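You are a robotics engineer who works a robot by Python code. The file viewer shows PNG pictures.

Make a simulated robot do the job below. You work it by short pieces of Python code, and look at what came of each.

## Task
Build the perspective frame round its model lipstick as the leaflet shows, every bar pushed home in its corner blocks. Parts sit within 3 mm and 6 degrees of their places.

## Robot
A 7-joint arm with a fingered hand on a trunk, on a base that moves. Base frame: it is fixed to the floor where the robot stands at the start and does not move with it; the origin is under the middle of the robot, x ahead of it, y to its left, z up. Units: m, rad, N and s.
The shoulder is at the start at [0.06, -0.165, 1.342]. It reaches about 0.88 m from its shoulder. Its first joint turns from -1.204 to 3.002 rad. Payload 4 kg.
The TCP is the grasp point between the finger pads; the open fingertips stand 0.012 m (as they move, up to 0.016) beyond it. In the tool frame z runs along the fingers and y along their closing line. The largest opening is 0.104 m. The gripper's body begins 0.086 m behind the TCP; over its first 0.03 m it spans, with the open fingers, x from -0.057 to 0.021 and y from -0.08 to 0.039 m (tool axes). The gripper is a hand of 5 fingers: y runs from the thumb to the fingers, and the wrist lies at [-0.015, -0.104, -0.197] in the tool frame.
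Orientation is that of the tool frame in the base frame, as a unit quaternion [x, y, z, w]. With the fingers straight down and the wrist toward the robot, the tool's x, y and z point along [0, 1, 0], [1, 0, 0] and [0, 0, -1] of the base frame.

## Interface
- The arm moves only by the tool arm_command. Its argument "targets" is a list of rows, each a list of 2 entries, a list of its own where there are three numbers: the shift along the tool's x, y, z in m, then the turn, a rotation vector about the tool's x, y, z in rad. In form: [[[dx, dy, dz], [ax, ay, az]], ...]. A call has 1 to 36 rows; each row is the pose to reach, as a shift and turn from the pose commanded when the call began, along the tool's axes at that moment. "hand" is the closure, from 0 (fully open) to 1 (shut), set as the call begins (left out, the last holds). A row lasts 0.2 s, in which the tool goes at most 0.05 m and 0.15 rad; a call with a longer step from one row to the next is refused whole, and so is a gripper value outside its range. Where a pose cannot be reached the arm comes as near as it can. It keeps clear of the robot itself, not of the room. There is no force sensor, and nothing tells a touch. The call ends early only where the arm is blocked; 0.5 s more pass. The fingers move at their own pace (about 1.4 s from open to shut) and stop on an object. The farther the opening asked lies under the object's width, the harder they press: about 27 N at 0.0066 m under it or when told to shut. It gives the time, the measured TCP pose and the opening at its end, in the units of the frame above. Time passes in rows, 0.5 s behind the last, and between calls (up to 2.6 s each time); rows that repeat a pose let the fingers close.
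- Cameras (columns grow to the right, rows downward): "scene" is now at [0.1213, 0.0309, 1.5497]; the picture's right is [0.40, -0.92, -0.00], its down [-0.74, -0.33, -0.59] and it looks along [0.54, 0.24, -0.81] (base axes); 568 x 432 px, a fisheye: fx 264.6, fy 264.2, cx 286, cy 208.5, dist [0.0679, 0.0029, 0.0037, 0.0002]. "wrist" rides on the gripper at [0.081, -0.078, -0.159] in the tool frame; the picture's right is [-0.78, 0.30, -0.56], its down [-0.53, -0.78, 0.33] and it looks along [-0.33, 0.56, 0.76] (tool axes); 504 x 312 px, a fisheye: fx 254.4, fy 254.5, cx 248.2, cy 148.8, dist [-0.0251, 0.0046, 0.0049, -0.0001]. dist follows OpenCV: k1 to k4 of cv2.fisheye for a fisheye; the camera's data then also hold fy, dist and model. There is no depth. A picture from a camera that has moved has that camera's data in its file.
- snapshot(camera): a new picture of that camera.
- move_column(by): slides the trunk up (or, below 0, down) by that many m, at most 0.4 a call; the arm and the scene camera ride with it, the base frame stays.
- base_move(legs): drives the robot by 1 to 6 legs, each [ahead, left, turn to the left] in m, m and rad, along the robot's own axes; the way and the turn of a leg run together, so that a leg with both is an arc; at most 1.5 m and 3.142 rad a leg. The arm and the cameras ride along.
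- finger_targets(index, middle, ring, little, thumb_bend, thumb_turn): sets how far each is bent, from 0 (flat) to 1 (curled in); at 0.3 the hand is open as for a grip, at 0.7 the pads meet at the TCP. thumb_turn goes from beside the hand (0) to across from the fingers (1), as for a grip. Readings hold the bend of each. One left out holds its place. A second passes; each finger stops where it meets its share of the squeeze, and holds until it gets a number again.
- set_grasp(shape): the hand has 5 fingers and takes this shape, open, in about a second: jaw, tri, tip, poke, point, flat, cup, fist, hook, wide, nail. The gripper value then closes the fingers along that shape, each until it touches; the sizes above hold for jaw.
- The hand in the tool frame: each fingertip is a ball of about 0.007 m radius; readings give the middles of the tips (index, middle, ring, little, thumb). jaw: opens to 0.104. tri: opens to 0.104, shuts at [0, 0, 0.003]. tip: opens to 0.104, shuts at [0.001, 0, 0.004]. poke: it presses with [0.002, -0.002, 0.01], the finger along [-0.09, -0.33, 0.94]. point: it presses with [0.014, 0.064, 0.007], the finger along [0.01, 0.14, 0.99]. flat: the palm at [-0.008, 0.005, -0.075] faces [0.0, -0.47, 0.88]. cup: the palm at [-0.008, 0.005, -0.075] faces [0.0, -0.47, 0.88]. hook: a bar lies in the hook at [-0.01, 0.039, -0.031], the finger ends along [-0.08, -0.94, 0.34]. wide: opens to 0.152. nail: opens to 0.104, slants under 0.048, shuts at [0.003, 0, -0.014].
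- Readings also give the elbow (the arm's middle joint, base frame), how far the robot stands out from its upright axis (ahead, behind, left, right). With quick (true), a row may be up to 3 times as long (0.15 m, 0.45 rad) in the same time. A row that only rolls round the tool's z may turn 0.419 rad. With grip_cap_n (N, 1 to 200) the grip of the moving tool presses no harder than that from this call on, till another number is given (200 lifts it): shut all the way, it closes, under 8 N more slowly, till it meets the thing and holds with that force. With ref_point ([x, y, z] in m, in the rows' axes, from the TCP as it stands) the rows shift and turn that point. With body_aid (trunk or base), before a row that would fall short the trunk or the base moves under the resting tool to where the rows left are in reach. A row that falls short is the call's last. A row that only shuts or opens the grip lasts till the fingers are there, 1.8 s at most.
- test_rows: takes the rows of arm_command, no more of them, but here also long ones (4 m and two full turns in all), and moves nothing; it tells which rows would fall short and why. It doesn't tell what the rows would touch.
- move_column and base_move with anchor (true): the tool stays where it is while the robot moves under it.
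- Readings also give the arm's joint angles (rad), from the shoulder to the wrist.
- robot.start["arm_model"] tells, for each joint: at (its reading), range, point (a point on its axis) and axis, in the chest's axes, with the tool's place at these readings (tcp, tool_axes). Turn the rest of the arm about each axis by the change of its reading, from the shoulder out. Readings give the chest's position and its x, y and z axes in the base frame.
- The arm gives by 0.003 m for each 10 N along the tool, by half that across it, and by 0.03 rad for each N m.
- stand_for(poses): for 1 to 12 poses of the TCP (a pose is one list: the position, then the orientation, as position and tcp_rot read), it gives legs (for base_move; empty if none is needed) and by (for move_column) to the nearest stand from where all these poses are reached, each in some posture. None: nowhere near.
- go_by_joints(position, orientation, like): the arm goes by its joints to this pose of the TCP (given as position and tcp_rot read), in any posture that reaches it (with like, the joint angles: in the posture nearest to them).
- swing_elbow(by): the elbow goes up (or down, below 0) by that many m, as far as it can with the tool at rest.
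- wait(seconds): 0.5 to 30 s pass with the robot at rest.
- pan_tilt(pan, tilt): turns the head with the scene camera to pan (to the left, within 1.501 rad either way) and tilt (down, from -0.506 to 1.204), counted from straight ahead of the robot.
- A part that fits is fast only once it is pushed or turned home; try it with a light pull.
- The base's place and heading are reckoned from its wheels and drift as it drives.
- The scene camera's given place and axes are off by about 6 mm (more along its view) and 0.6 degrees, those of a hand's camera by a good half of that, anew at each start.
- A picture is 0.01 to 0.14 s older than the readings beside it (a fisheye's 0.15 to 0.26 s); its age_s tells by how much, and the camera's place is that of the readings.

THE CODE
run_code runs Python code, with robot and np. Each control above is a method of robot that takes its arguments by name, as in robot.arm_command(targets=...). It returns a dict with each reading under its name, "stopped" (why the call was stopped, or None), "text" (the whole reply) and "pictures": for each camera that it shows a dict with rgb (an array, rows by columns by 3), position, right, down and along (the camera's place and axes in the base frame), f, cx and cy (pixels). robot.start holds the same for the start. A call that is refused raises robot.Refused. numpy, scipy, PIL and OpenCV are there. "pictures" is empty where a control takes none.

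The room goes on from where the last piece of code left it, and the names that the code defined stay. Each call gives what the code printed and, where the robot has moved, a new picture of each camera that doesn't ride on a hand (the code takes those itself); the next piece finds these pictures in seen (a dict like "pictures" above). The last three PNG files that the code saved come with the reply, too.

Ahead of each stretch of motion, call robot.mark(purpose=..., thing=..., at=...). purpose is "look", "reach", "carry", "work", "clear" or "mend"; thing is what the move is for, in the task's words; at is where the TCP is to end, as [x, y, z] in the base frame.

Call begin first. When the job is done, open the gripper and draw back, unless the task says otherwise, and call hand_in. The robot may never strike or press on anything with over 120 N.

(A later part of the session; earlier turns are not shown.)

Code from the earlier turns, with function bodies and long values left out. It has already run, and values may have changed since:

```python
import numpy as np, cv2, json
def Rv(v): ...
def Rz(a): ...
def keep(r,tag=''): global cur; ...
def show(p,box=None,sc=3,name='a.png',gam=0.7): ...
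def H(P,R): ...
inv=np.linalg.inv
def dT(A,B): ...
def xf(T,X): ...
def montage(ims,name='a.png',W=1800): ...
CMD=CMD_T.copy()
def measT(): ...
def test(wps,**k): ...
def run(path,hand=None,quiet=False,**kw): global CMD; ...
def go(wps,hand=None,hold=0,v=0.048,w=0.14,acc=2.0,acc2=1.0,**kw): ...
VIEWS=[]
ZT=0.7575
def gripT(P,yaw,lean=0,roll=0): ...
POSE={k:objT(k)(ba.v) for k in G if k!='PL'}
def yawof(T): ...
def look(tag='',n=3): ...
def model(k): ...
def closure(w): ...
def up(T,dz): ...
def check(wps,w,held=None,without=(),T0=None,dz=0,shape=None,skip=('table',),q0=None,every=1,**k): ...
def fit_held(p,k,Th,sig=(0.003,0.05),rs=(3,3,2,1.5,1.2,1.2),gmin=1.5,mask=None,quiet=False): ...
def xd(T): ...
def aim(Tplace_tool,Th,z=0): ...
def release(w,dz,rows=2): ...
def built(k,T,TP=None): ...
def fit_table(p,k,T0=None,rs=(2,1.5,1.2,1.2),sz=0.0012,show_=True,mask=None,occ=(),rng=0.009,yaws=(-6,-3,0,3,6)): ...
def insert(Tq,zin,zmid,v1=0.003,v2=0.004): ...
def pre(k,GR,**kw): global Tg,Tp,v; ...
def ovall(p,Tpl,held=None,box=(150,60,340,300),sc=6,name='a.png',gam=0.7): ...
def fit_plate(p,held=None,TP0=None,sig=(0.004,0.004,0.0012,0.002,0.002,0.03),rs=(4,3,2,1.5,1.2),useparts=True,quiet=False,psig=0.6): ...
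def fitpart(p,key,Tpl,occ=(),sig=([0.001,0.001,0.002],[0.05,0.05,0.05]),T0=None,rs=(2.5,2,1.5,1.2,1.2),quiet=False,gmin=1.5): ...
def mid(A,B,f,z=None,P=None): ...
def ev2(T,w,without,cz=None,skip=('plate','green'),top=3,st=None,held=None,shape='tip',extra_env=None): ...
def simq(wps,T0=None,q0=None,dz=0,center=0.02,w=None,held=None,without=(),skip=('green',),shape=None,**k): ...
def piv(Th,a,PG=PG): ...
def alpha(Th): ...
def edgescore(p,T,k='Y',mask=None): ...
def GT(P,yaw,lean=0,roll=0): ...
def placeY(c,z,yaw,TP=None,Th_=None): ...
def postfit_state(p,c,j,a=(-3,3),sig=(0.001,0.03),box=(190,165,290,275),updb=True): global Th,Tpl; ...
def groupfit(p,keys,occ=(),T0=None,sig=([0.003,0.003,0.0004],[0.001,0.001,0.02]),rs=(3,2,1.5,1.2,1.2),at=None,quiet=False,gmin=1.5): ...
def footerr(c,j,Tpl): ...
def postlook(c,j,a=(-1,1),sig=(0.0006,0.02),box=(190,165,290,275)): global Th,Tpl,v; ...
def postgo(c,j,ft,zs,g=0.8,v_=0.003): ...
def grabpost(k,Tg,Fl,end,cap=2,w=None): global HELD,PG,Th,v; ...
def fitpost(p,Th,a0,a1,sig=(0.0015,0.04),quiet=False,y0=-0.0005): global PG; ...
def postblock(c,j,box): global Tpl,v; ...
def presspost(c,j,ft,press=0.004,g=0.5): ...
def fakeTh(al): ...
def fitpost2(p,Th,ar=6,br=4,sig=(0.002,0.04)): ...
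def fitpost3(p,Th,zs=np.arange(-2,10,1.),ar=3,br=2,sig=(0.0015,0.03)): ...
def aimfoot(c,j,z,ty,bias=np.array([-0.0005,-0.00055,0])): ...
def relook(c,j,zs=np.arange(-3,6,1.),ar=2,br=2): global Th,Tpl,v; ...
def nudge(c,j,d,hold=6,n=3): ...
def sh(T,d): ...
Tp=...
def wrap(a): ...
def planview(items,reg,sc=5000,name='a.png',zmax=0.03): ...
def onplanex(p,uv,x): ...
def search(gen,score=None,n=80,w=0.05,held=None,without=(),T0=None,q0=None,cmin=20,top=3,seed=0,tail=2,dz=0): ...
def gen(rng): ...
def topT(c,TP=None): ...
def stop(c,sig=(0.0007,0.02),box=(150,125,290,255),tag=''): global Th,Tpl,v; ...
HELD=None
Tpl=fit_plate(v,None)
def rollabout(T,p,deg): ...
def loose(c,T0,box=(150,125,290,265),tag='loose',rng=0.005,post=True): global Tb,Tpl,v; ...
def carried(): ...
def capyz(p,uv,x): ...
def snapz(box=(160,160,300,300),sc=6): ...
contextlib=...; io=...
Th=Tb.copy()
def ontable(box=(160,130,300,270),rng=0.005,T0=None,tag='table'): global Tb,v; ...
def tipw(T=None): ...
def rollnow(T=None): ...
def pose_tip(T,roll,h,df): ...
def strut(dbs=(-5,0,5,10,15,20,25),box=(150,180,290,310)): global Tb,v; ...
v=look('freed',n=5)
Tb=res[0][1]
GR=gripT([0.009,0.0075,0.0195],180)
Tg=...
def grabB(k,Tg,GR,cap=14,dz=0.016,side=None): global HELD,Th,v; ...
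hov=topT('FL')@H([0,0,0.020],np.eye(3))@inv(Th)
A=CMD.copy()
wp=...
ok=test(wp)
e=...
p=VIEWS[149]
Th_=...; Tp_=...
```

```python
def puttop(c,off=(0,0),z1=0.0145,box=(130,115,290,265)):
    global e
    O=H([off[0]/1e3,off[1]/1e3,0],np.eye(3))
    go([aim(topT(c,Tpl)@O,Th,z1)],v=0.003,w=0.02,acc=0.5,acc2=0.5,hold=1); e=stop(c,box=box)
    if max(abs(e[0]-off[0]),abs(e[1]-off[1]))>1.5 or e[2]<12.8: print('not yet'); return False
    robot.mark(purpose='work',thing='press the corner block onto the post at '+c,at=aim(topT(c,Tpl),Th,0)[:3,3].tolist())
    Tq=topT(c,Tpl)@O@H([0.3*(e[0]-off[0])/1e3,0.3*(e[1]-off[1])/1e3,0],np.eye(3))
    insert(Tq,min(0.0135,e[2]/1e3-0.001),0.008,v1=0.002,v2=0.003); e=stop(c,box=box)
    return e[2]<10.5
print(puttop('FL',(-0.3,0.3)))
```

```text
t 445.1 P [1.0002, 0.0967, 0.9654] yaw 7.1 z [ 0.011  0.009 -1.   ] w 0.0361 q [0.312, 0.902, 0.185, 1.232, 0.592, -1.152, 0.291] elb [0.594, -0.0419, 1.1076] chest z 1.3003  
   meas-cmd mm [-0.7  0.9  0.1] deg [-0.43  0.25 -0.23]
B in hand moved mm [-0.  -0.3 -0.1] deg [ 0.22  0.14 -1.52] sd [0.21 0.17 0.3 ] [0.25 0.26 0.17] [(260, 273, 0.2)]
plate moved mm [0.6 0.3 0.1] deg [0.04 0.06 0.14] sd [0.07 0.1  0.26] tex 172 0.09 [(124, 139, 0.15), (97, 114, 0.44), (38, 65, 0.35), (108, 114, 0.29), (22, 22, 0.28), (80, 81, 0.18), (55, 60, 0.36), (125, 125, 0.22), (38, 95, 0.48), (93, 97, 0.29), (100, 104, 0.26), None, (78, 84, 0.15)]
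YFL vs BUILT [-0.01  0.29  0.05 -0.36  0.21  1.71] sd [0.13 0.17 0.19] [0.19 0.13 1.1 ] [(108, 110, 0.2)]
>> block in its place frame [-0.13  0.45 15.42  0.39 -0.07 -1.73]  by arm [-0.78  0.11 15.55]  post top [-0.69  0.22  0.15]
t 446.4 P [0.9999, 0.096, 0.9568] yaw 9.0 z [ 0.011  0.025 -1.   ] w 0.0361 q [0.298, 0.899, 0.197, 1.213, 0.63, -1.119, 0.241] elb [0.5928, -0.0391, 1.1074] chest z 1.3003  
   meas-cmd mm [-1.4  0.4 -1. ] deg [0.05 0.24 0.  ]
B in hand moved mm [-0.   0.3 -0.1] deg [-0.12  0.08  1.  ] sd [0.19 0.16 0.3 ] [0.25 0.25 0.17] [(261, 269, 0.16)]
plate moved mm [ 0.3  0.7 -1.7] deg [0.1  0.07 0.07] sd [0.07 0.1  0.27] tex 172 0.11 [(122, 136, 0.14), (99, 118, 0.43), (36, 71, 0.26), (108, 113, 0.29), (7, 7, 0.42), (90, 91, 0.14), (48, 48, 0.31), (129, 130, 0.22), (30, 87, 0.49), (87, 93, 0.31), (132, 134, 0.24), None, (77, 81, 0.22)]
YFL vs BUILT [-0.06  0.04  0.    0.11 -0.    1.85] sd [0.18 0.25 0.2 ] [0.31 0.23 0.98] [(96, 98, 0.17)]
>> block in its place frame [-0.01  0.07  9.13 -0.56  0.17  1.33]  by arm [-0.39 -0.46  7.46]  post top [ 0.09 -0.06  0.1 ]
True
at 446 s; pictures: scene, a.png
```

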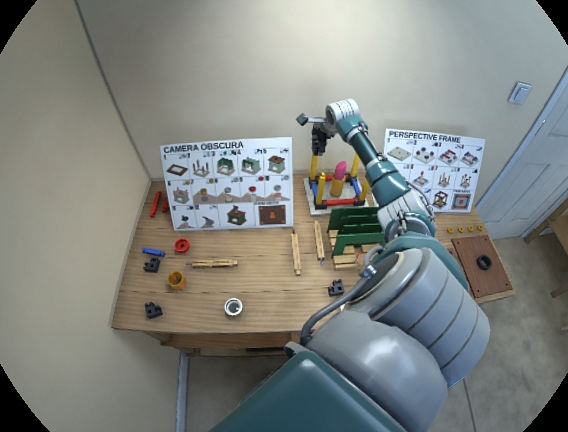

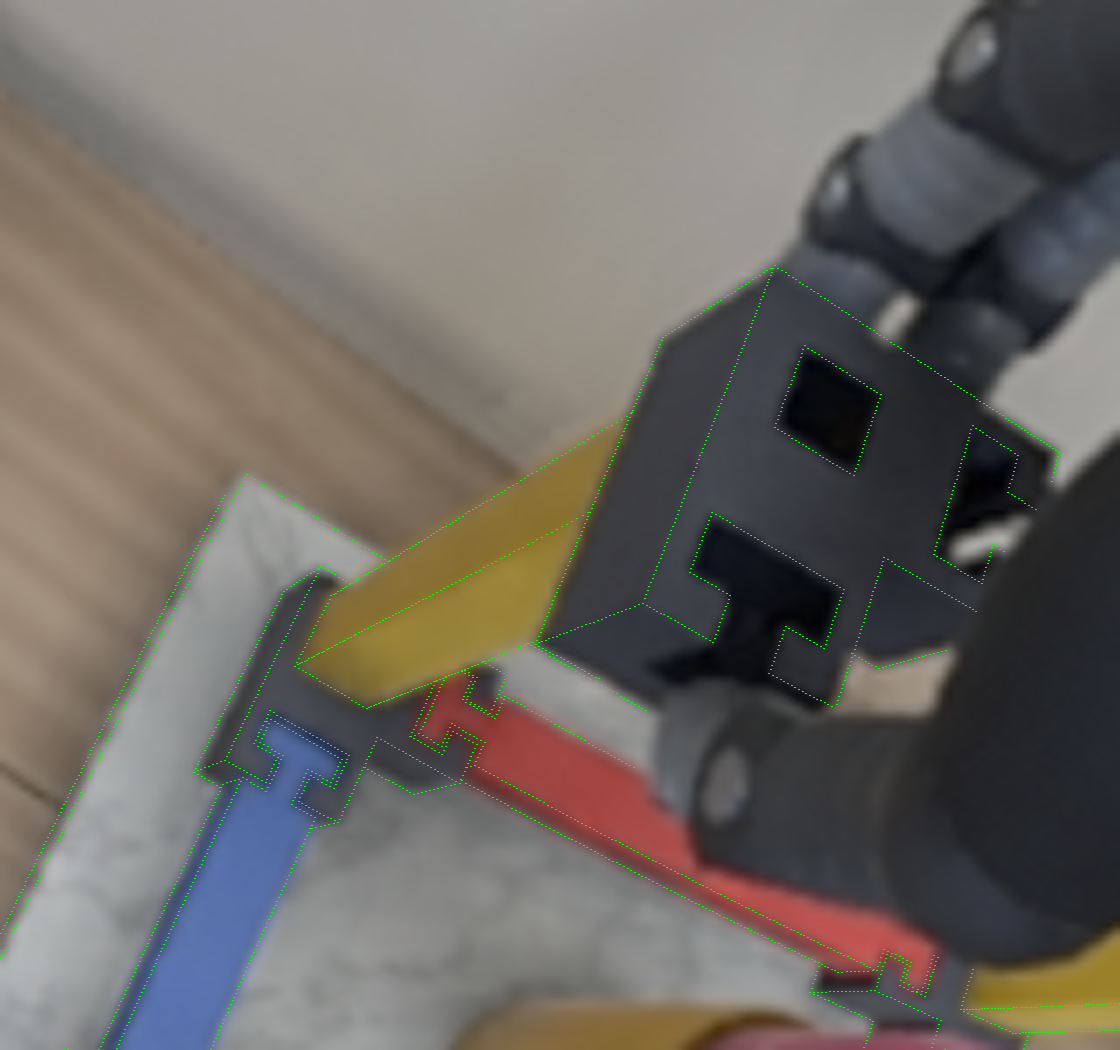

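```python
def hometop(c,e,box=(130,115,290,265),g=0.6):
    za=xd(inv(topT(c))@v['T']@Th)[2]/1e3
    Tq=topT(c,Tpl)@H([(1-g)*e[0]/1e3,(1-g)*e[1]/1e3,0],Rv(np.radians((1-g)*e[3:])))
    go([aim(Tq,Th,e[2]/1e3-za-0.0015)],v=0.004,acc=0.5,acc2=0.5,hold=1); return stop(c,sig=(0.001,0.03),box=box)
e=hometop('FL',e)
```

```text
t 447.6 P [0.999, 0.0978, 0.9508] yaw 8.6 z [ 0.013  0.018 -1.   ] w 0.0361 q [0.305, 0.887, 0.183, 1.199, 0.609, -1.105, 0.251] elb [0.5899, -0.0397, 1.1024] chest z 1.3001  
   meas-cmd mm [-2.2  2.   1.9] deg [0.   0.08 0.38]
B in hand moved mm [ 0.  -0.   0.4] deg [-0.42  0.04 -0.02] sd [0.21 0.17 0.32] [0.24 0.26 0.17] [(251, 268, 0.16)]
plate moved mm [-0.4  0.8  0.3] deg [0.05 0.05 0.22] sd [0.07 0.1  0.27] tex 169 0.13 [(119, 134, 0.2), (108, 124, 0.48), (31, 70, 0.23), (116, 117, 0.3), (8, 8, 0.43), (70, 72, 0.14), (45, 45, 0.31), (135, 135, 0.2), (30, 89, 0.45), (89, 94, 0.33), (118, 119, 0.22), None, (74, 77, 0.13)]
YFL vs BUILT [-0.17  0.09  0.   -0.01  0.23  1.53] sd [0.19 0.25 0.2 ] [0.31 0.24 1.04] [(95, 98, 0.18)]
>> block in its place frame [-0.34 -0.29  1.24 -0.6   0.21  0.75]  by arm [ 0.23 -1.2   1.58]  post top [-0.09  0.08  0.1 ]
at 448 s; pictures: scene, a.png
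```

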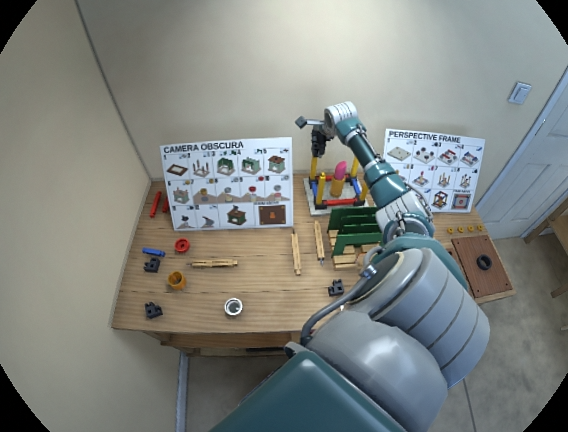

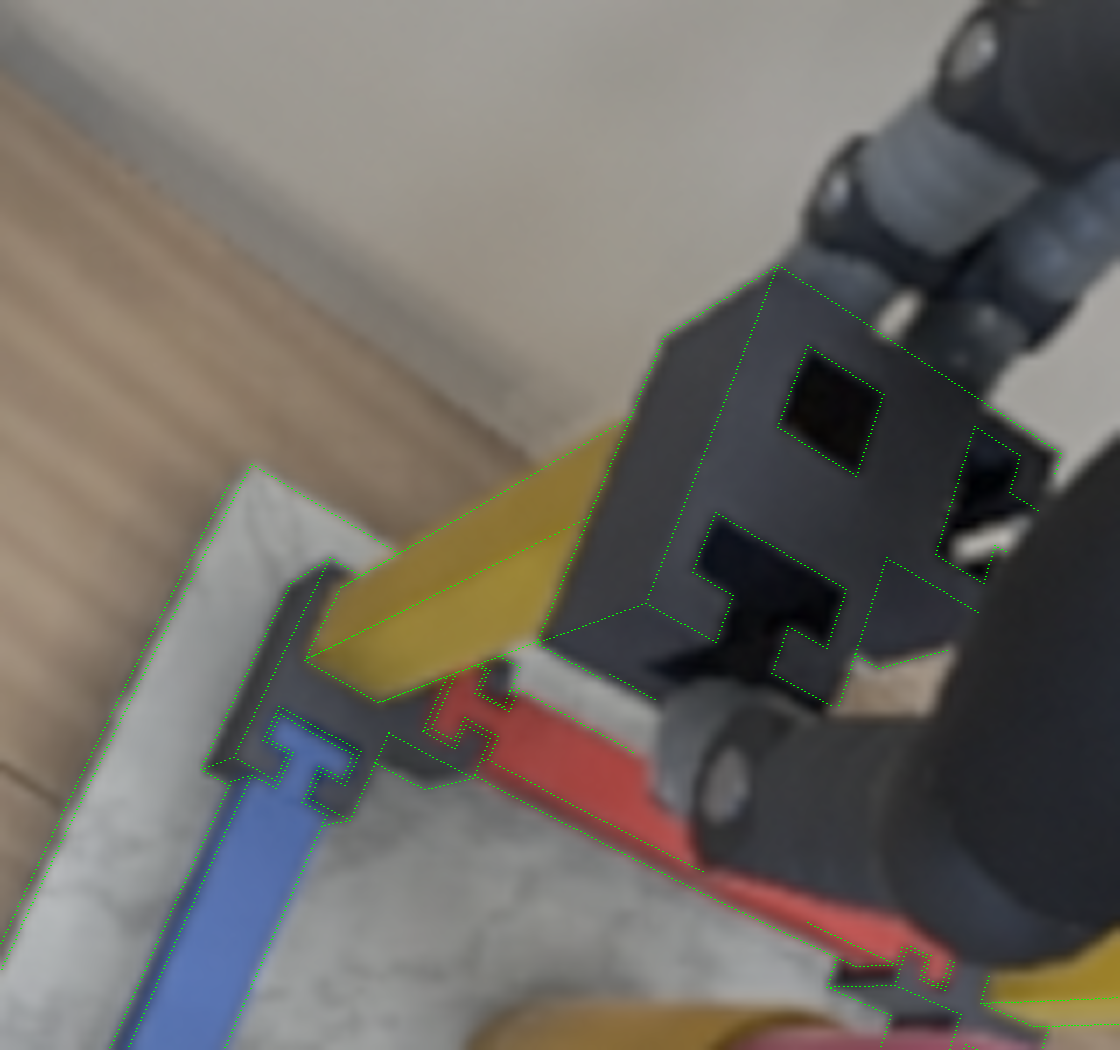

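```python
def lettop(c,w=0.053,box=(130,115,290,265)):
    global v,Tpl,HELD,Tb
    robot.mark(purpose='clear',thing='top corner block at '+c,at=up(CMD,0.04)[:3,3].tolist())
    release(w,0.0025); HELD=None
    v=look('released '+c,n=5); Tb=fit_held(v,'B',Th,gmin=1.0,sig=(0.0015,0.03)); Tpl=fit_plate(v,('B',Tb))
    Ty=fitpart(v,'Y'+c,Tpl,[(Tb,model('B')[1])],sig=([0.0003,0.0003,0.0002],[0.03,0.03,0.03]))
    e=xd(inv(topT(c,Tpl))@Tb); print('>> block in place frame',e)
    built('BT'+c,inv(Tpl)@topT(c,Tpl)@H([e[0]/1e3,e[1]/1e3,0.001],Rz(e[5])))
    ovall(v,Tpl,None,box=box,sc=7)
lettop('FL')
```

```text
t 448.6 P [0.9991, 0.096, 0.9502] yaw 8.6 z [ 0.01   0.018 -1.   ] w 0.0499 q [0.3, 0.888, 0.187, 1.208, 0.609, -1.11, 0.255] elb [0.5903, -0.04, 1.1052] chest z 1.2997  
   meas-cmd mm [-2.1  0.2 -1.2] deg [-0.01  0.24  0.38]
B in hand moved mm [-0.4  0.5  0.5] deg [ 0.19  0.38 -0.12] sd [0.2  0.17 0.34] [0.25 0.25 0.17] [(270, 281, 0.16)]
plate moved mm [-0.1  0.2 -0.3] deg [0.06 0.04 0.14] sd [0.08 0.1  0.27] tex 167 0.1 [(121, 136, 0.17), (99, 122, 0.32), (17, 52, 0.27), (108, 117, 0.35), (10, 10, 0.52), (50, 51, 0.16), (48, 48, 0.32), (133, 136, 0.29), (32, 91, 0.58), (79, 95, 0.27), (102, 103, 0.18), None, (73, 80, 0.15)]
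YFL vs BUILT [-0.01 -0.03 -0.    0.01  0.32  1.84] sd [0.19 0.25 0.2 ] [0.33 0.24 1.2 ] [(91, 99, 0.23)]
>> block in place frame [ 0.32 -0.03  1.35 -0.4   0.43  0.65]
at 449 s; pictures: scene, a.png
```

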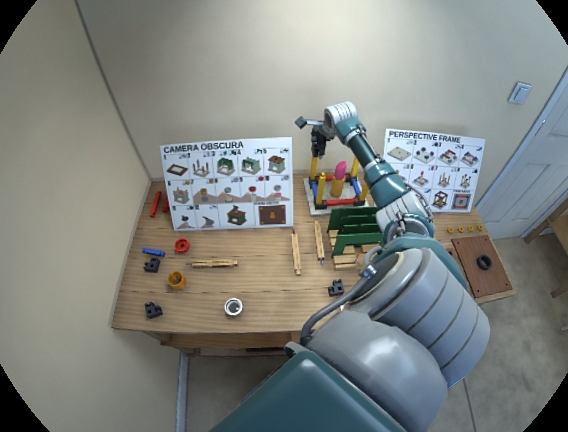

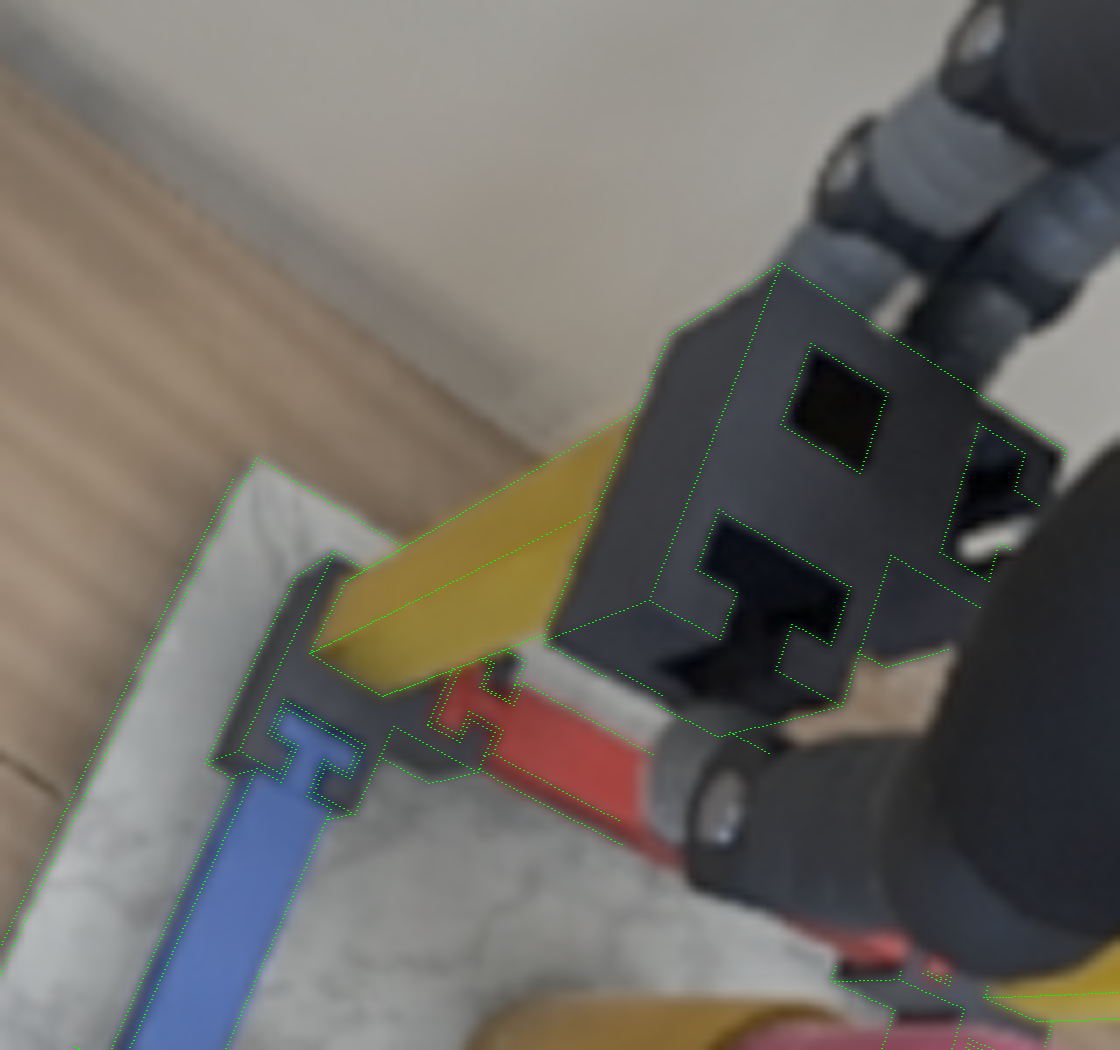

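```python
GR=gripT([0.0075,0.009,0.0195],-90); Tg=POSE['B6']@GR; print(xd(Tg),yawof(Tg))
for lean,roll in((0,0),(-8,0),(8,0),(0,8),(0,-8)):
    print(lean,roll,ev2(POSE['B6']@gripT([0.0075,0.009,0.0195],-90,lean,roll),0.054,('B6',),shape='tri'))
A=CMD.copy(); T2=up(Tg,0.03)
wp=[(up(A,0.035),0.02),mid(A,T2,0.15,P=[0.93,0.10,0.995]),mid(A,T2,0.5,P=[0.74,0.11,0.975]),mid(A,T2,0.85,P=[0.61,0.08,0.90]),(up(T2,0.02),0.04),(T2,0.02)]
test(wp); check(wp,0.054)
Q,E,M,C=simq(wp,center=0); print(M.round(2),Q[-1].round(2))
hov=topT('FR')@H([0,0,0.020],np.eye(3))@GR
wp2=[up(Tg,0.05),mid(Tg,hov,0.2,P=[0.60,0.05,0.92]),mid(Tg,hov,0.6,P=[0.76,0.03,0.985]),mid(Tg,hov,0.95,P=[0.95,-0.03,0.99]),(up(hov,0.007),0.03),(hov,0.006)]
Q2,E2,M2,C2=simq(wp2,T0=Tg,q0=Q[-1],center=0,w=0.04,held=('B',inv(GR)),without=('B6',)); print(M2.round(2),C2,Q2[-1].round(2),E2.max())
print(ev2(hov,0.054,('B6',),shape='tri'))
```

```text
[ 5.8706e+02  5.2240e+01  7.7651e+02 -1.7937e+02 -1.5060e+01  9.0000e-02] -80.40382620581761
0 0 ('yaw -80 err 0/0 marg 0.23', [-0.4, -0.0, 0.4, 2.0, -0.5, -1.8, 1.8], [(4, 'lensB', 'curled'), (8, 'table', 'tip'), (35, 'rack', 'finger')])
-8 0 ('yaw -80 err 0/0 marg 0.34', [-0.5, -0.0, 0.3, 2.0, -0.5, -1.7, 1.9], [(-2, 'lensB', 'curled'), (7, 'table', 'tip'), (37, 'rack', 'tip')])
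8 0 ('yaw -80 err 0/0 marg 0.16', [-0.2, -0.2, 0.6, 1.9, -0.7, -1.7, 1.4], [(7, 'table', 'tip'), (10, 'lensB', 'curled'), (31, 'rack', 'finger')])
0 8 ('yaw -80 err 0/0 marg 0.23', [-0.5, 0.0, 0.4, 2.0, -0.3, -1.8, 1.8], [(2, 'lensB', 'curled'), (3, 'table', 'tip'), (33, 'rack', 'finger')])
0 -8 ('yaw -80 err 0/0 marg 0.25', [-0.3, -0.1, 0.3, 1.9, -0.8, -1.8, 1.7], [(3, 'table', 'tip'), (6, 'lensB', 'curled'), (36, 'rack', 'tip')])
18 rows: ok
0:4 BTFLa/tip | 1:4 BTFLa/tip | 2:12 BTFLa/tip | 3:21 BTFLa/tip | 4:27 BTFLa/tip | 5:43 YNLb/tip | 6:34 YNLb/tip | 7:56 YNLb/tip | 8:73 green/tip | 9:59 green/tip !10 | 10:41 green/tip !24 | 11:26 pan3/tip !20 | 12:39 pan3/tip !4 | 13:56 pan3/finger | 14:51 B6a/tip | 15:29 B6a/tip | 16:19 B6a/tip | 17:17 B6a/tip | joint margin 0.02 [-0.33 -0.18  0.47  2.09 -0.66 -1.77  1.58]
[0.9  0.88 0.83 0.74 0.62 0.48 0.34 0.2  0.07 0.02 0.02 0.02 0.02 0.02
 0.05 0.1  0.13 0.13] [-0.4  -0.01  0.34  2.09 -0.52 -1.87  1.74]
[0.2  0.15 0.07 0.02 0.02 0.02 0.06 0.12 0.19 0.3  0.42 0.54 0.66 0.76
 0.83 0.89 0.93 0.91 0.91] [ 5 26 49 65 55 39 39 54 66 73 75 54 42 40 31 16 11  8  8] [ 0.23  1.02  0.42  0.94  0.79 -1.07 -0.1 ] 0.009506357582331053
('yaw 7 err 0/0 marg 0.66', [1.4, 0.6, 1.9, 0.9, 2.1, 1.0, 2.0], [(24, 'YFRb', 'tip'), (25, 'back', 'finger'), (30, 'PF', 'curled')])
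at 449 s; pictures: scene
```

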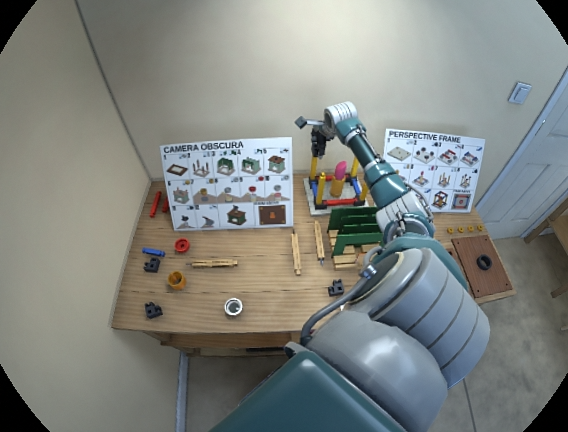

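```python
GR=gripT([0.0075,0.009,0.0205],-90,4,0); Tg=POSE['B6']@GR; T2=up(Tg,0.03); print(ev2(Tg,0.054,('B6',),shape='tri'))
def gen(r):
    y1=r.uniform(-15,20); y2=r.uniform(-60,0); y3=r.uniform(-85,-45)
    return [(up(A,0.035),0.02),GT([0.91,r.uniform(0.10,0.12),0.995],y1,r.uniform(-10,10),r.uniform(-20,5)),
            GT([r.uniform(0.72,0.78),r.uniform(0.11,0.19),r.uniform(0.91,0.97)],y2,r.uniform(-20,15),r.uniform(-25,5)),
            GT([r.uniform(0.59,0.66),r.uniform(0.07,0.15),r.uniform(0.84,0.89)],y3,r.uniform(-12,10),r.uniform(-15,5)),(up(T2,0.012),0.04),(T2,0.015)]
good=search(gen,n=120,w=0.054,cmin=18,tail=3)
```

```text
('yaw -80 err 0/0 marg 0.17', [-0.3, -0.2, 0.5, 2.0, -0.7, -1.7, 1.5], [(8, 'lensB', 'curled'), (8, 'table', 'tip'), (33, 'rack', 'finger')])
score -0.23 rows 22 marg 0.18 step 0.24 clear [4, 4, 12, 24, 31, 35, 41, 41, 59, 86, 85, 71, 51, 28, 22, 26, 38, 52, 38, 25, 19, 18] q [-0.27 -0.19  0.51  2.07 -0.69 -1.81  1.49] [([1.001, 0.096, 0.986], 8), ([0.91, 0.104, 0.995], 11), ([0.734, 0.159, 0.946], -34), ([0.621, 0.092, 0.89], -49), ([0.587, 0.052, 0.82], -80), ([0.587, 0.052, 0.808], -80)]
score -0.24 rows 23 marg 0.17 step 0.23 clear [4, 4, 12, 21, 30, 42, 30, 31, 53, 66, 61, 49, 41, 35, 28, 27, 29, 29, 42, 38, 24, 19, 18] q [-0.25 -0.23  0.54  2.07 -0.73 -1.77  1.45] [([1.001, 0.096, 0.986], 8), ([0.91, 0.102, 0.995], 12), ([0.733, 0.116, 0.943], -29), ([0.644, 0.136, 0.86], -78), ([0.587, 0.052, 0.82], -80), ([0.587, 0.052, 0.808], -80)]
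score -0.25 rows 21 marg 0.12 step 0.19 clear [4, 4, 12, 20, 29, 44, 36, 49, 73, 73, 59, 40, 34, 26, 20, 24, 37, 34, 23, 19, 18] q [-0.32 -0.09  0.42  2.07 -0.6  -1.88  1.59] [([1.001, 0.096, 0.986], 8), ([0.91, 0.116, 0.995], -3), ([0.768, 0.136, 0.965], -15), ([0.635, 0.13, 0.843], -67), ([0.587, 0.052, 0.82], -80), ([0.587, 0.052, 0.808], -80)]
at 449 s; pictures: none, as the robot has not moved
```

```python
wp=good[2]; 
robot.mark(purpose='reach',thing='second top corner block',at=Tg[:3,3].tolist())
if test(wp):
    go(wp,hand=closure(0.055),hold=1)
    Tg=pre('B6',GR)
    POSE['B6']=v['T']@Tp
```

```text
21 rows: ok
t 454.2 P [0.5844, 0.0533, 0.8091] yaw -80.4 z [-0.071 -0.01  -0.997] w 0.0554 q [-0.354, -0.009, 0.363, 2.07, -0.525, -1.927, 1.663] elb [0.2793, 0.018, 0.9741] chest z 1.3005  
   meas-cmd mm [-2.7  1.1  1.6] deg [0.1  0.09 0.04]
B6 moved [-0.6 -1.4  1.2 -0.   0.  -0.3] sd [0.14 0.2  0.34] [(246, 254, 0.11)]
to go [  2.   -2.8 -29.8  -0.2  -0.1  -0.3]
at 454 s; pictures: scene, a.png, b.png
```

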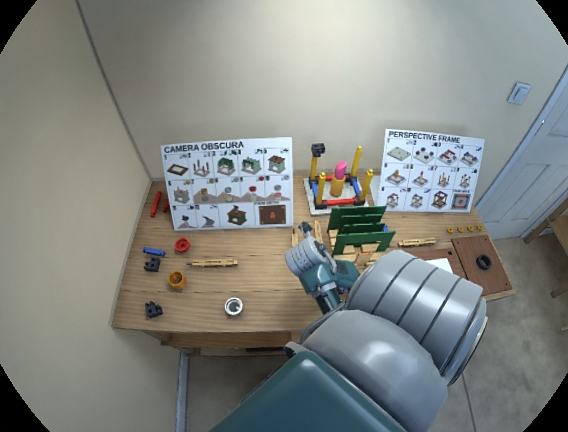

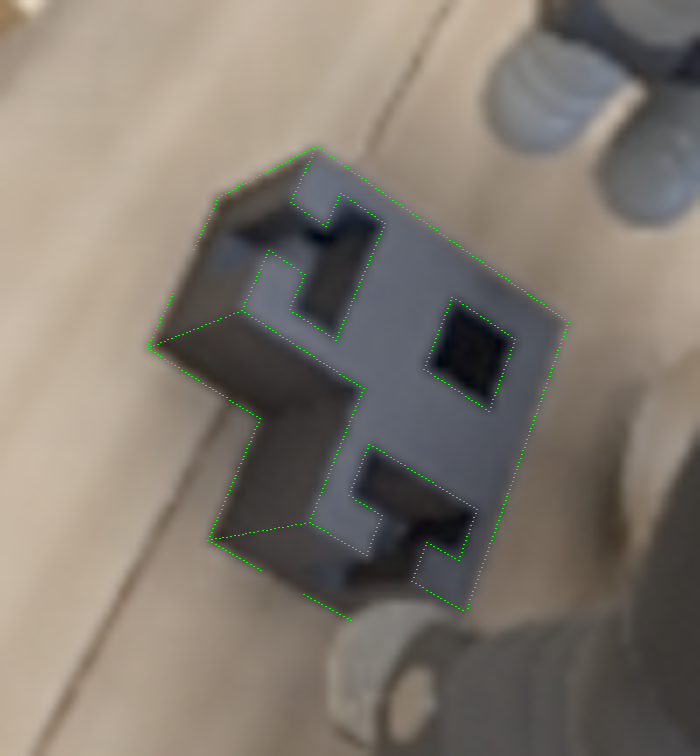

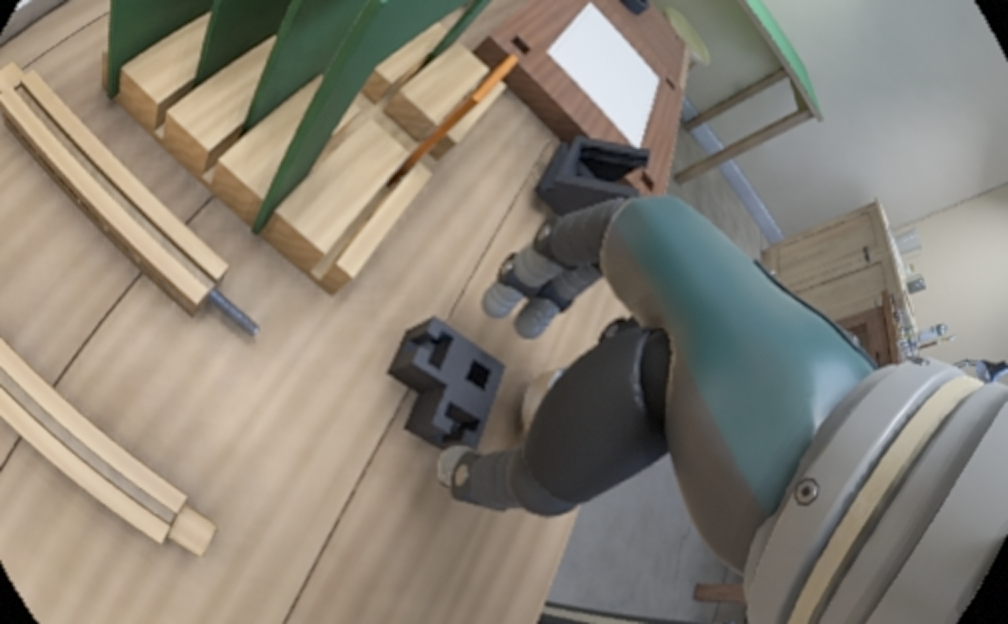

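```python
r=grabB('B6',Tg,GR,side=0); show(v,name='b.png',sc=2)
```

```text
6 rows: ok
t 455.6 P [0.5875, 0.0491, 0.7776] yaw -80.7 z [-0.071 -0.018 -0.997] w 0.0554 q [-0.354, -0.009, 0.363, 1.97, -0.515, -1.848, 1.717] elb [0.2778, 0.0184, 0.9748] chest z 1.2998  
   meas-cmd mm [-1.6 -0.3 -0.1] deg [-0.22  0.12  0.06]
tips before closing [[16.7, -27.8, 14.9], [-0.9, -28.2, 15.8], [7.2, 43.3, 15.8]]
t 457.5 P [0.5876, 0.0492, 0.7778] yaw -80.7 z [-0.071 -0.018 -0.997] w 0.0368 q [-0.354, -0.009, 0.365, 1.972, -0.515, -1.848, 1.717] elb [0.2778, 0.0184, 0.9748] chest z 1.2999  
   meas-cmd mm [-1.5 -0.2  0.1] deg [-0.22  0.12  0.06]
[[0.009, 0.0247, 0.0039], [-0.0086, 0.0246, 0.0043], [-0.0251, -0.0075, -0.0636], [-0.0359, -0.0072, -0.0685], [-0.0006, -0.0272, 0.0024]]
B6 moved [-0.2 -0.6  0.   0.1  0.   0.3] sd [0.14 0.22 0.29] [(234, 242, 0.13)]
grip vs plan [-0.56  0.66 -1.65  0.33  0.12 -0.43] tips [[16.5, -15.1, 14.4], [-1.1, -14.9, 15.3], [7.4, 36.8, 16.3]]
at 458 s; pictures: scene, a.png, b.png
```

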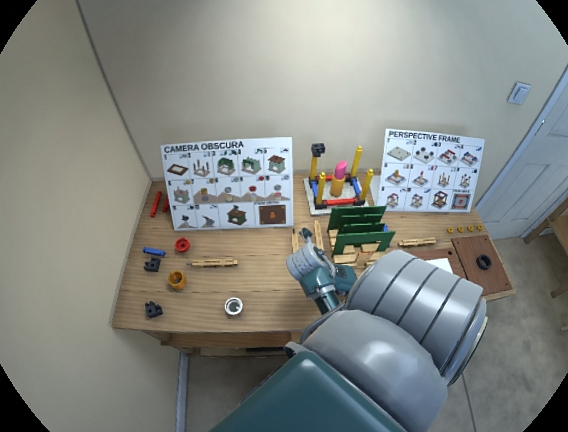

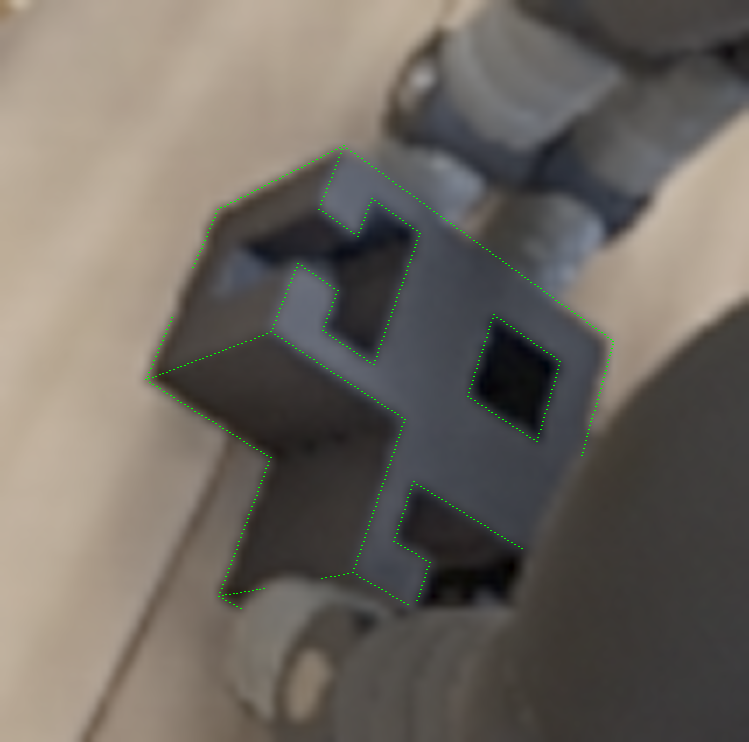

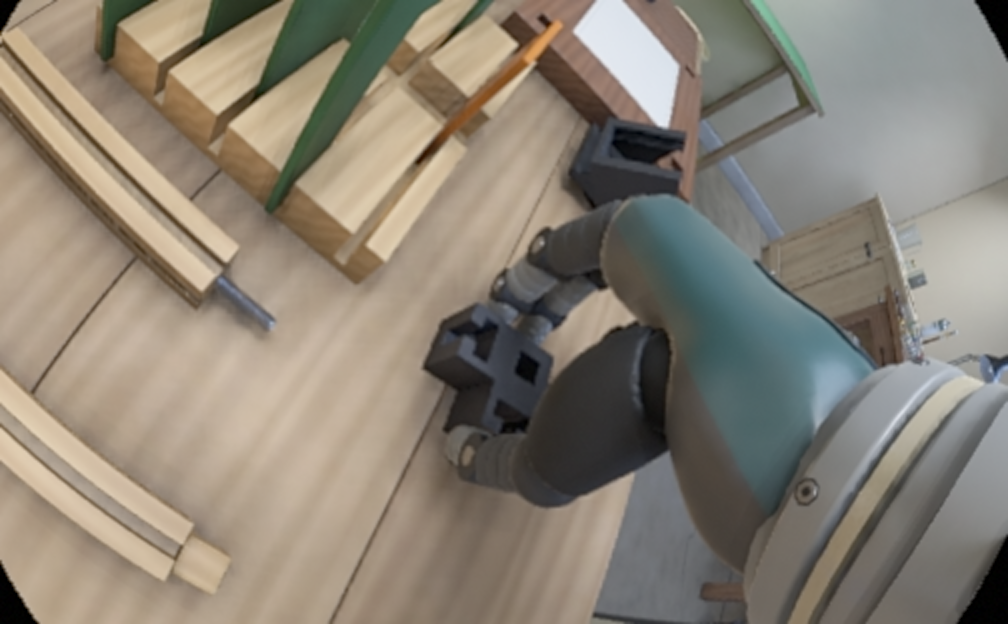

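```python
A=CMD.copy(); hov=topT('FR')@H([0,0,0.020],np.eye(3))@inv(Th); print(xd(hov),yawof(hov))
def gen(r):
    return [(up(A,0.035),0.03),GT([r.uniform(0.60,0.66),r.uniform(0.08,0.15),r.uniform(0.85,0.90)],r.uniform(-75,-40),r.uniform(-10,10),r.uniform(-15,5)),
            GT([r.uniform(0.73,0.79),r.uniform(0.05,0.13),r.uniform(0.965,0.985)],r.uniform(-35,5),r.uniform(-10,10),r.uniform(-20,0)),
            GT([0.93,r.uniform(-0.02,0.02),0.988],r.uniform(0,12),r.uniform(0,6),r.uniform(-8,0)),(up(hov,0.008),0.03),(hov,0.006)]
good=search(gen,n=120,w=0.04,held=('B',Th),cmin=18,tail=4,score=lambda Q:-0.3*max(0,Q[-1][1]-1.0))
```

```text
[1018.48  -47.56  969.37  116.89  132.42   -3.78] 7.140639386932646
score -0.29 rows 23 marg 0.10 step 0.17 clear [12, 25, 29, 33, 45, 43, 45, 37, 26, 22, 39, 55, 68, 54, 57, 47, 40, 39, 27, 15, 11, 8, 8] q [ 0.22  1.04  0.34  0.97  0.76 -1.04 -0.04] [([0.589, 0.049, 0.813], -80), ([0.618, 0.144, 0.859], -44), ([0.789, 0.054, 0.982], -28), ([0.93, -0.015, 0.988], 4), ([1.018, -0.048, 0.977], 7), ([1.018, -0.048, 0.969], 7)]
score -0.29 rows 23 marg 0.10 step 0.17 clear [12, 25, 27, 39, 34, 25, 22, 24, 29, 42, 58, 73, 74, 49, 40, 43, 38, 37, 26, 15, 11, 8, 8] q [ 0.21  1.05  0.34  0.97  0.77 -1.03 -0.03] [([0.589, 0.049, 0.813], -80), ([0.63, 0.132, 0.859], -61), ([0.735, 0.082, 0.982], -15), ([0.93, 0.017, 0.988], 1), ([1.018, -0.048, 0.977], 7), ([1.018, -0.048, 0.969], 7)]
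score -0.30 rows 22 marg 0.10 step 0.18 clear [12, 25, 28, 34, 41, 31, 34, 27, 28, 40, 40, 52, 35, 35, 39, 38, 36, 27, 15, 11, 8, 8] q [ 0.18  1.1   0.26  0.97  0.85 -0.99  0.01] [([0.589, 0.049, 0.813], -80), ([0.634, 0.149, 0.871], -45), ([0.787, 0.071, 0.965], -15), ([0.93, 0.016, 0.988], 11), ([1.018, -0.048, 0.977], 7), ([1.018, -0.048, 0.969], 7)]
at 458 s; pictures: none, as the robot has not moved
```

```python
wp=good[0]
robot.mark(purpose='carry',thing='second top corner block to the far-right post',at=(topT('FR')@inv(Th))[:3,3].tolist())
if test(wp):
    go(wp,hold=1); print(cur['fingertips']); e=stop('FR',sig=(0.001,0.03),box=(130,115,290,265)); show(v,name='b.png',sc=2)
```

```text
23 rows: ok
t 463.2 P [1.0157, -0.0471, 0.9712] yaw 6.8 z [ 0.016 -0.073 -0.997] w 0.036 q [0.169, 1.042, 0.363, 1.028, 0.757, -1.049, 0.002] elb [0.5871, -0.0858, 1.1415] chest z 1.3002  
   meas-cmd mm [-2.8  0.5  1.8] deg [-0.13 -0.05 -0.31]
[[0.0087, 0.0247, 0.005], [-0.0095, 0.0242, 0.0037], [-0.0251, -0.0041, -0.0662], [-0.0376, -0.0058, -0.0705], [0.0018, -0.0268, 0.0031]]
B in hand moved mm [ 0.5  0.9 -0.2] deg [-0.01  0.48 -2.67] sd [0.18 0.25 0.32] [0.28 0.23 0.23] [(236, 247, 0.16)]
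plate moved mm [-0.3  0.6  1.4] deg [-0.16  0.23  0.01] sd [0.05 0.04 0.15] tex 216 0.12 [(309, 310, 0.12), (115, 118, 0.34), (97, 116, 0.31), (123, 123, 0.28), (118, 123, 0.37), (183, 183, 0.14), (192, 207, 0.58), (135, 135, 0.16), (123, 123, 0.66), (82, 82, 0.3), (101, 104, 0.19), (88, 100, 0.29), (73, 75, 0.55), (304, 306, 0.16)]
YFR vs BUILT [ 0.23  0.1   0.06 -0.11  0.49 -0.79] sd [0.15 0.14 0.19] [0.15 0.17 0.86] [(108, 111, 0.13)]
>> block in its place frame [-0.49  3.51 19.45 -0.29  0.43 -2.97]  by arm [ 0.65  3.14 20.83]  post top [-0.78 -0.22  0.04]
at 463 s; pictures: scene, a.png, b.png
```

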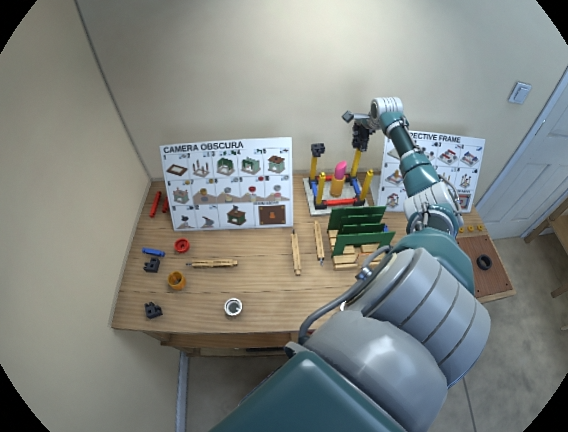

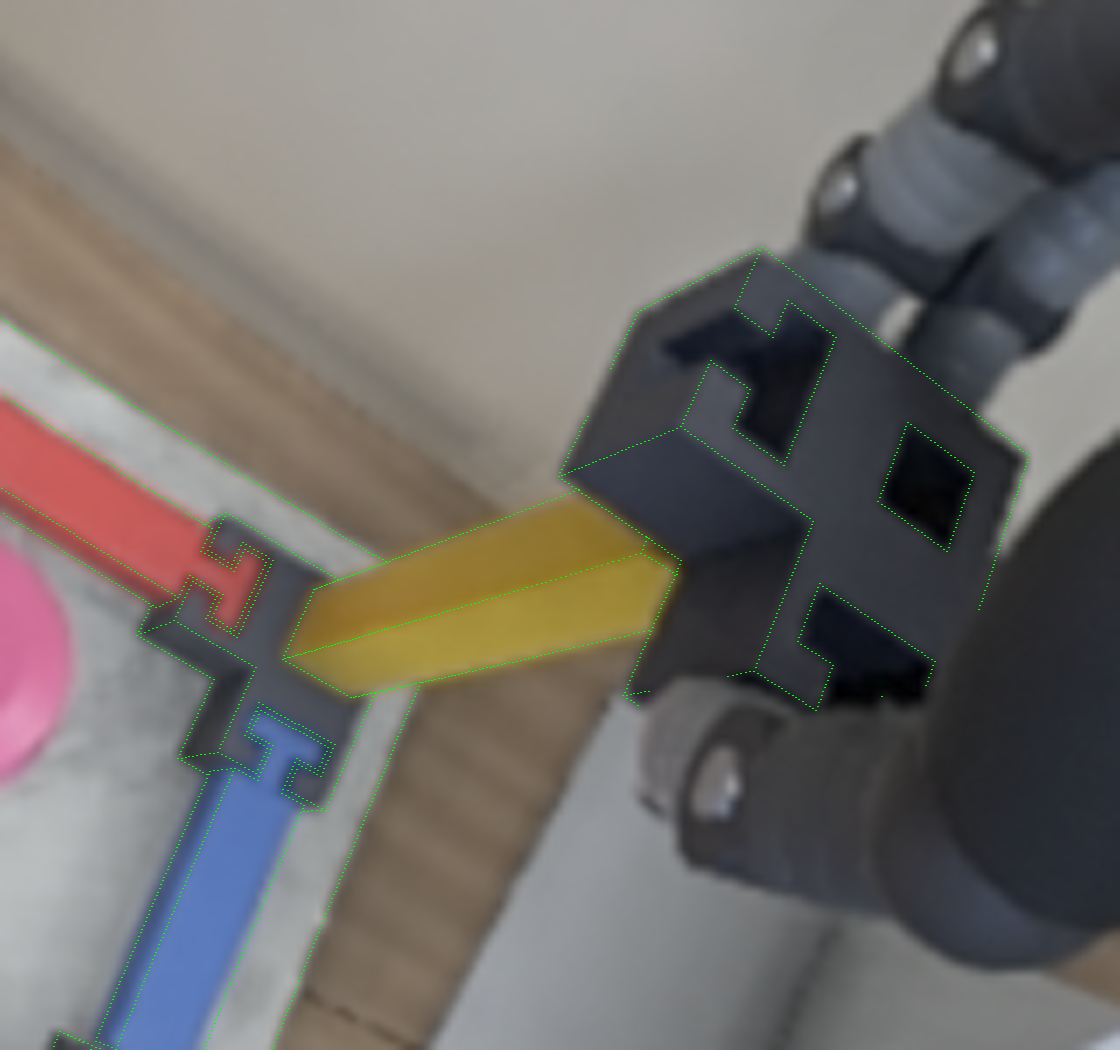

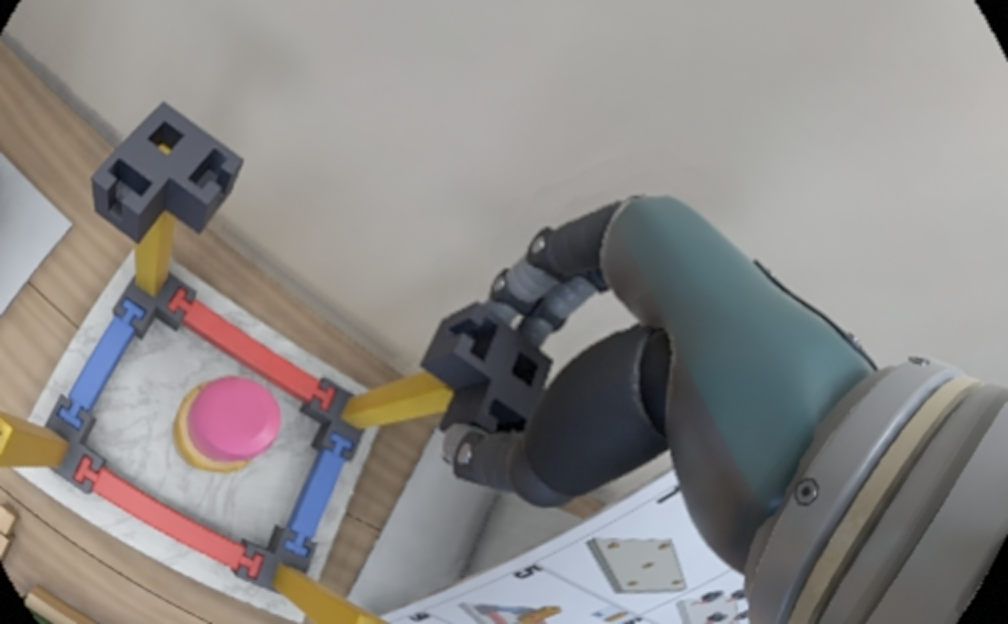

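```python
print(puttop('FR',(-0.4,-0.1)))
```

```text
t 464.6 P [1.02, -0.0466, 0.9648] yaw 9.9 z [ 0.011 -0.067 -0.998] w 0.036 q [0.208, 1.042, 0.344, 0.97, 0.81, -1.035, -0.099] elb [0.5933, -0.0804, 1.143] chest z 1.3002  
   meas-cmd mm [-1.8  1.   0.3] deg [-0.25  0.05 -0.21]
B in hand moved mm [-0.2 -0.1 -0. ] deg [0.32 0.12 0.94] sd [0.16 0.23 0.3 ] [0.28 0.23 0.22] [(236, 243, 0.16)]
plate moved mm [0.7 1.  1.1] deg [-0.28  0.21 -0.1 ] sd [0.04 0.04 0.14] tex 218 0.12 [(306, 306, 0.11), (116, 119, 0.33), (102, 116, 0.27), (126, 127, 0.34), (115, 124, 0.42), (184, 185, 0.13), (188, 210, 0.6), (134, 135, 0.21), (125, 125, 0.61), (84, 89, 0.27), (104, 105, 0.25), (83, 90, 0.28), (67, 72, 0.58), (305, 309, 0.18)]
YFR vs BUILT [ 0.26  0.04  0.05 -0.17  0.69 -0.46] sd [0.15 0.15 0.19] [0.17 0.18 0.87] [(106, 109, 0.14)]
>> block in its place frame [-0.11  0.41 14.07  0.45  0.1   1.17]  by arm [ 1.58 -0.75 15.33]  post top [-1.05 -0.22  0.03]
t 465.7 P [1.0189, -0.0467, 0.9592] yaw 9.0 z [ 0.018 -0.062 -0.998] w 0.0353 q [0.201, 1.033, 0.346, 0.974, 0.792, -1.019, -0.075] elb [0.5923, -0.076, 1.1412] chest z 1.3002  
   meas-cmd mm [-3.3  0.9  0.8] deg [-0.12  0.08  0.09]
B in hand moved mm [ 0.1  0.  -0.1] deg [-0.3  -0.04  1.8 ] sd [0.17 0.23 0.3 ] [0.27 0.23 0.22] [(229, 237, 0.15)]
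plate moved mm [ 0.   1.7 -0.7] deg [-0.1   0.21  0.01] sd [0.04 0.04 0.14] tex 204 0.12 [(306, 306, 0.14), (120, 124, 0.33), (104, 117, 0.31), (128, 130, 0.32), (124, 129, 0.36), (188, 189, 0.14), (197, 215, 0.57), (139, 140, 0.21), (126, 128, 0.64), (84, 92, 0.28), (101, 102, 0.18), (79, 87, 0.29), (67, 72, 0.53), (317, 319, 0.17)]
YFR vs BUILT [ 0.03 -0.07 -0.   -0.03  0.28 -0.5 ] sd [0.22 0.21 0.2 ] [0.27 0.29 0.85] [(107, 109, 0.13)]
>> block in its place frame [-0.19  0.48  9.36 -0.2   0.05  1.93]  by arm [ 1.81 -0.14  8.59]  post top [-0.35  0.04 -0.02]
True
at 466 s; pictures: scene, a.png
```

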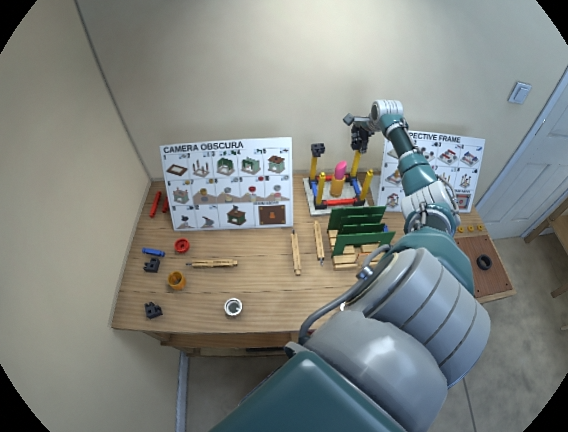

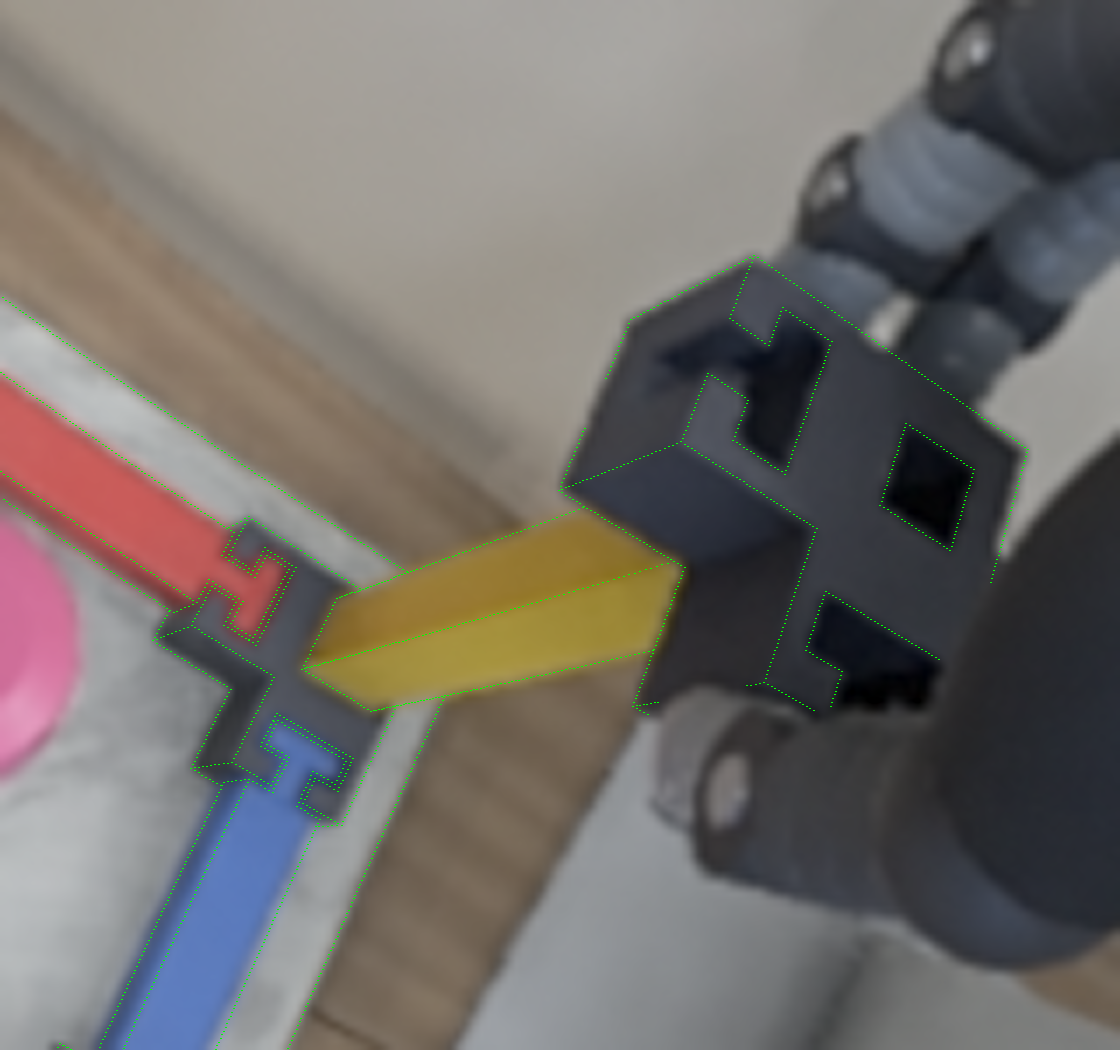

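```python
e=hometop('FR',e)
```

```text
t 467.1 P [1.0199, -0.0469, 0.9508] yaw 7.8 z [ 0.014 -0.066 -0.998] w 0.0354 q [0.222, 1.021, 0.326, 0.949, 0.77, -1.004, -0.054] elb [0.5923, -0.0735, 1.1365] chest z 1.2998  
   meas-cmd mm [-2.7  0.4  2.5] deg [-0.29  0.08  0.02]
B in hand moved mm [-0.1 -0.1  0.3] deg [-0.01  0.26  0.37] sd [0.18 0.24 0.32] [0.27 0.23 0.22] [(229, 237, 0.16)]
plate moved mm [-0.4 -0.1  0.3] deg [-0.26  0.23  0.08] sd [0.04 0.04 0.13] tex 224 0.13 [(306, 306, 0.16), (125, 130, 0.32), (98, 121, 0.27), (139, 139, 0.33), (123, 133, 0.35), (197, 197, 0.11), (198, 221, 0.6), (145, 146, 0.2), (136, 136, 0.68), (92, 95, 0.28), (101, 101, 0.35), (71, 81, 0.32), (66, 71, 0.54), (335, 338, 0.16)]
YFR vs BUILT [-0.16  0.1   0.   -0.02  0.07 -1.08] sd [0.23 0.21 0.2 ] [0.27 0.3  0.81] [(106, 107, 0.16)]
>> block in its place frame [ 0.39 -0.25  0.94 -0.14  0.2   0.91]  by arm [ 1.13 -0.58  1.38]  post top [ 0.07 -0.13 -0.01]
at 467 s; pictures: scene, a.png
```

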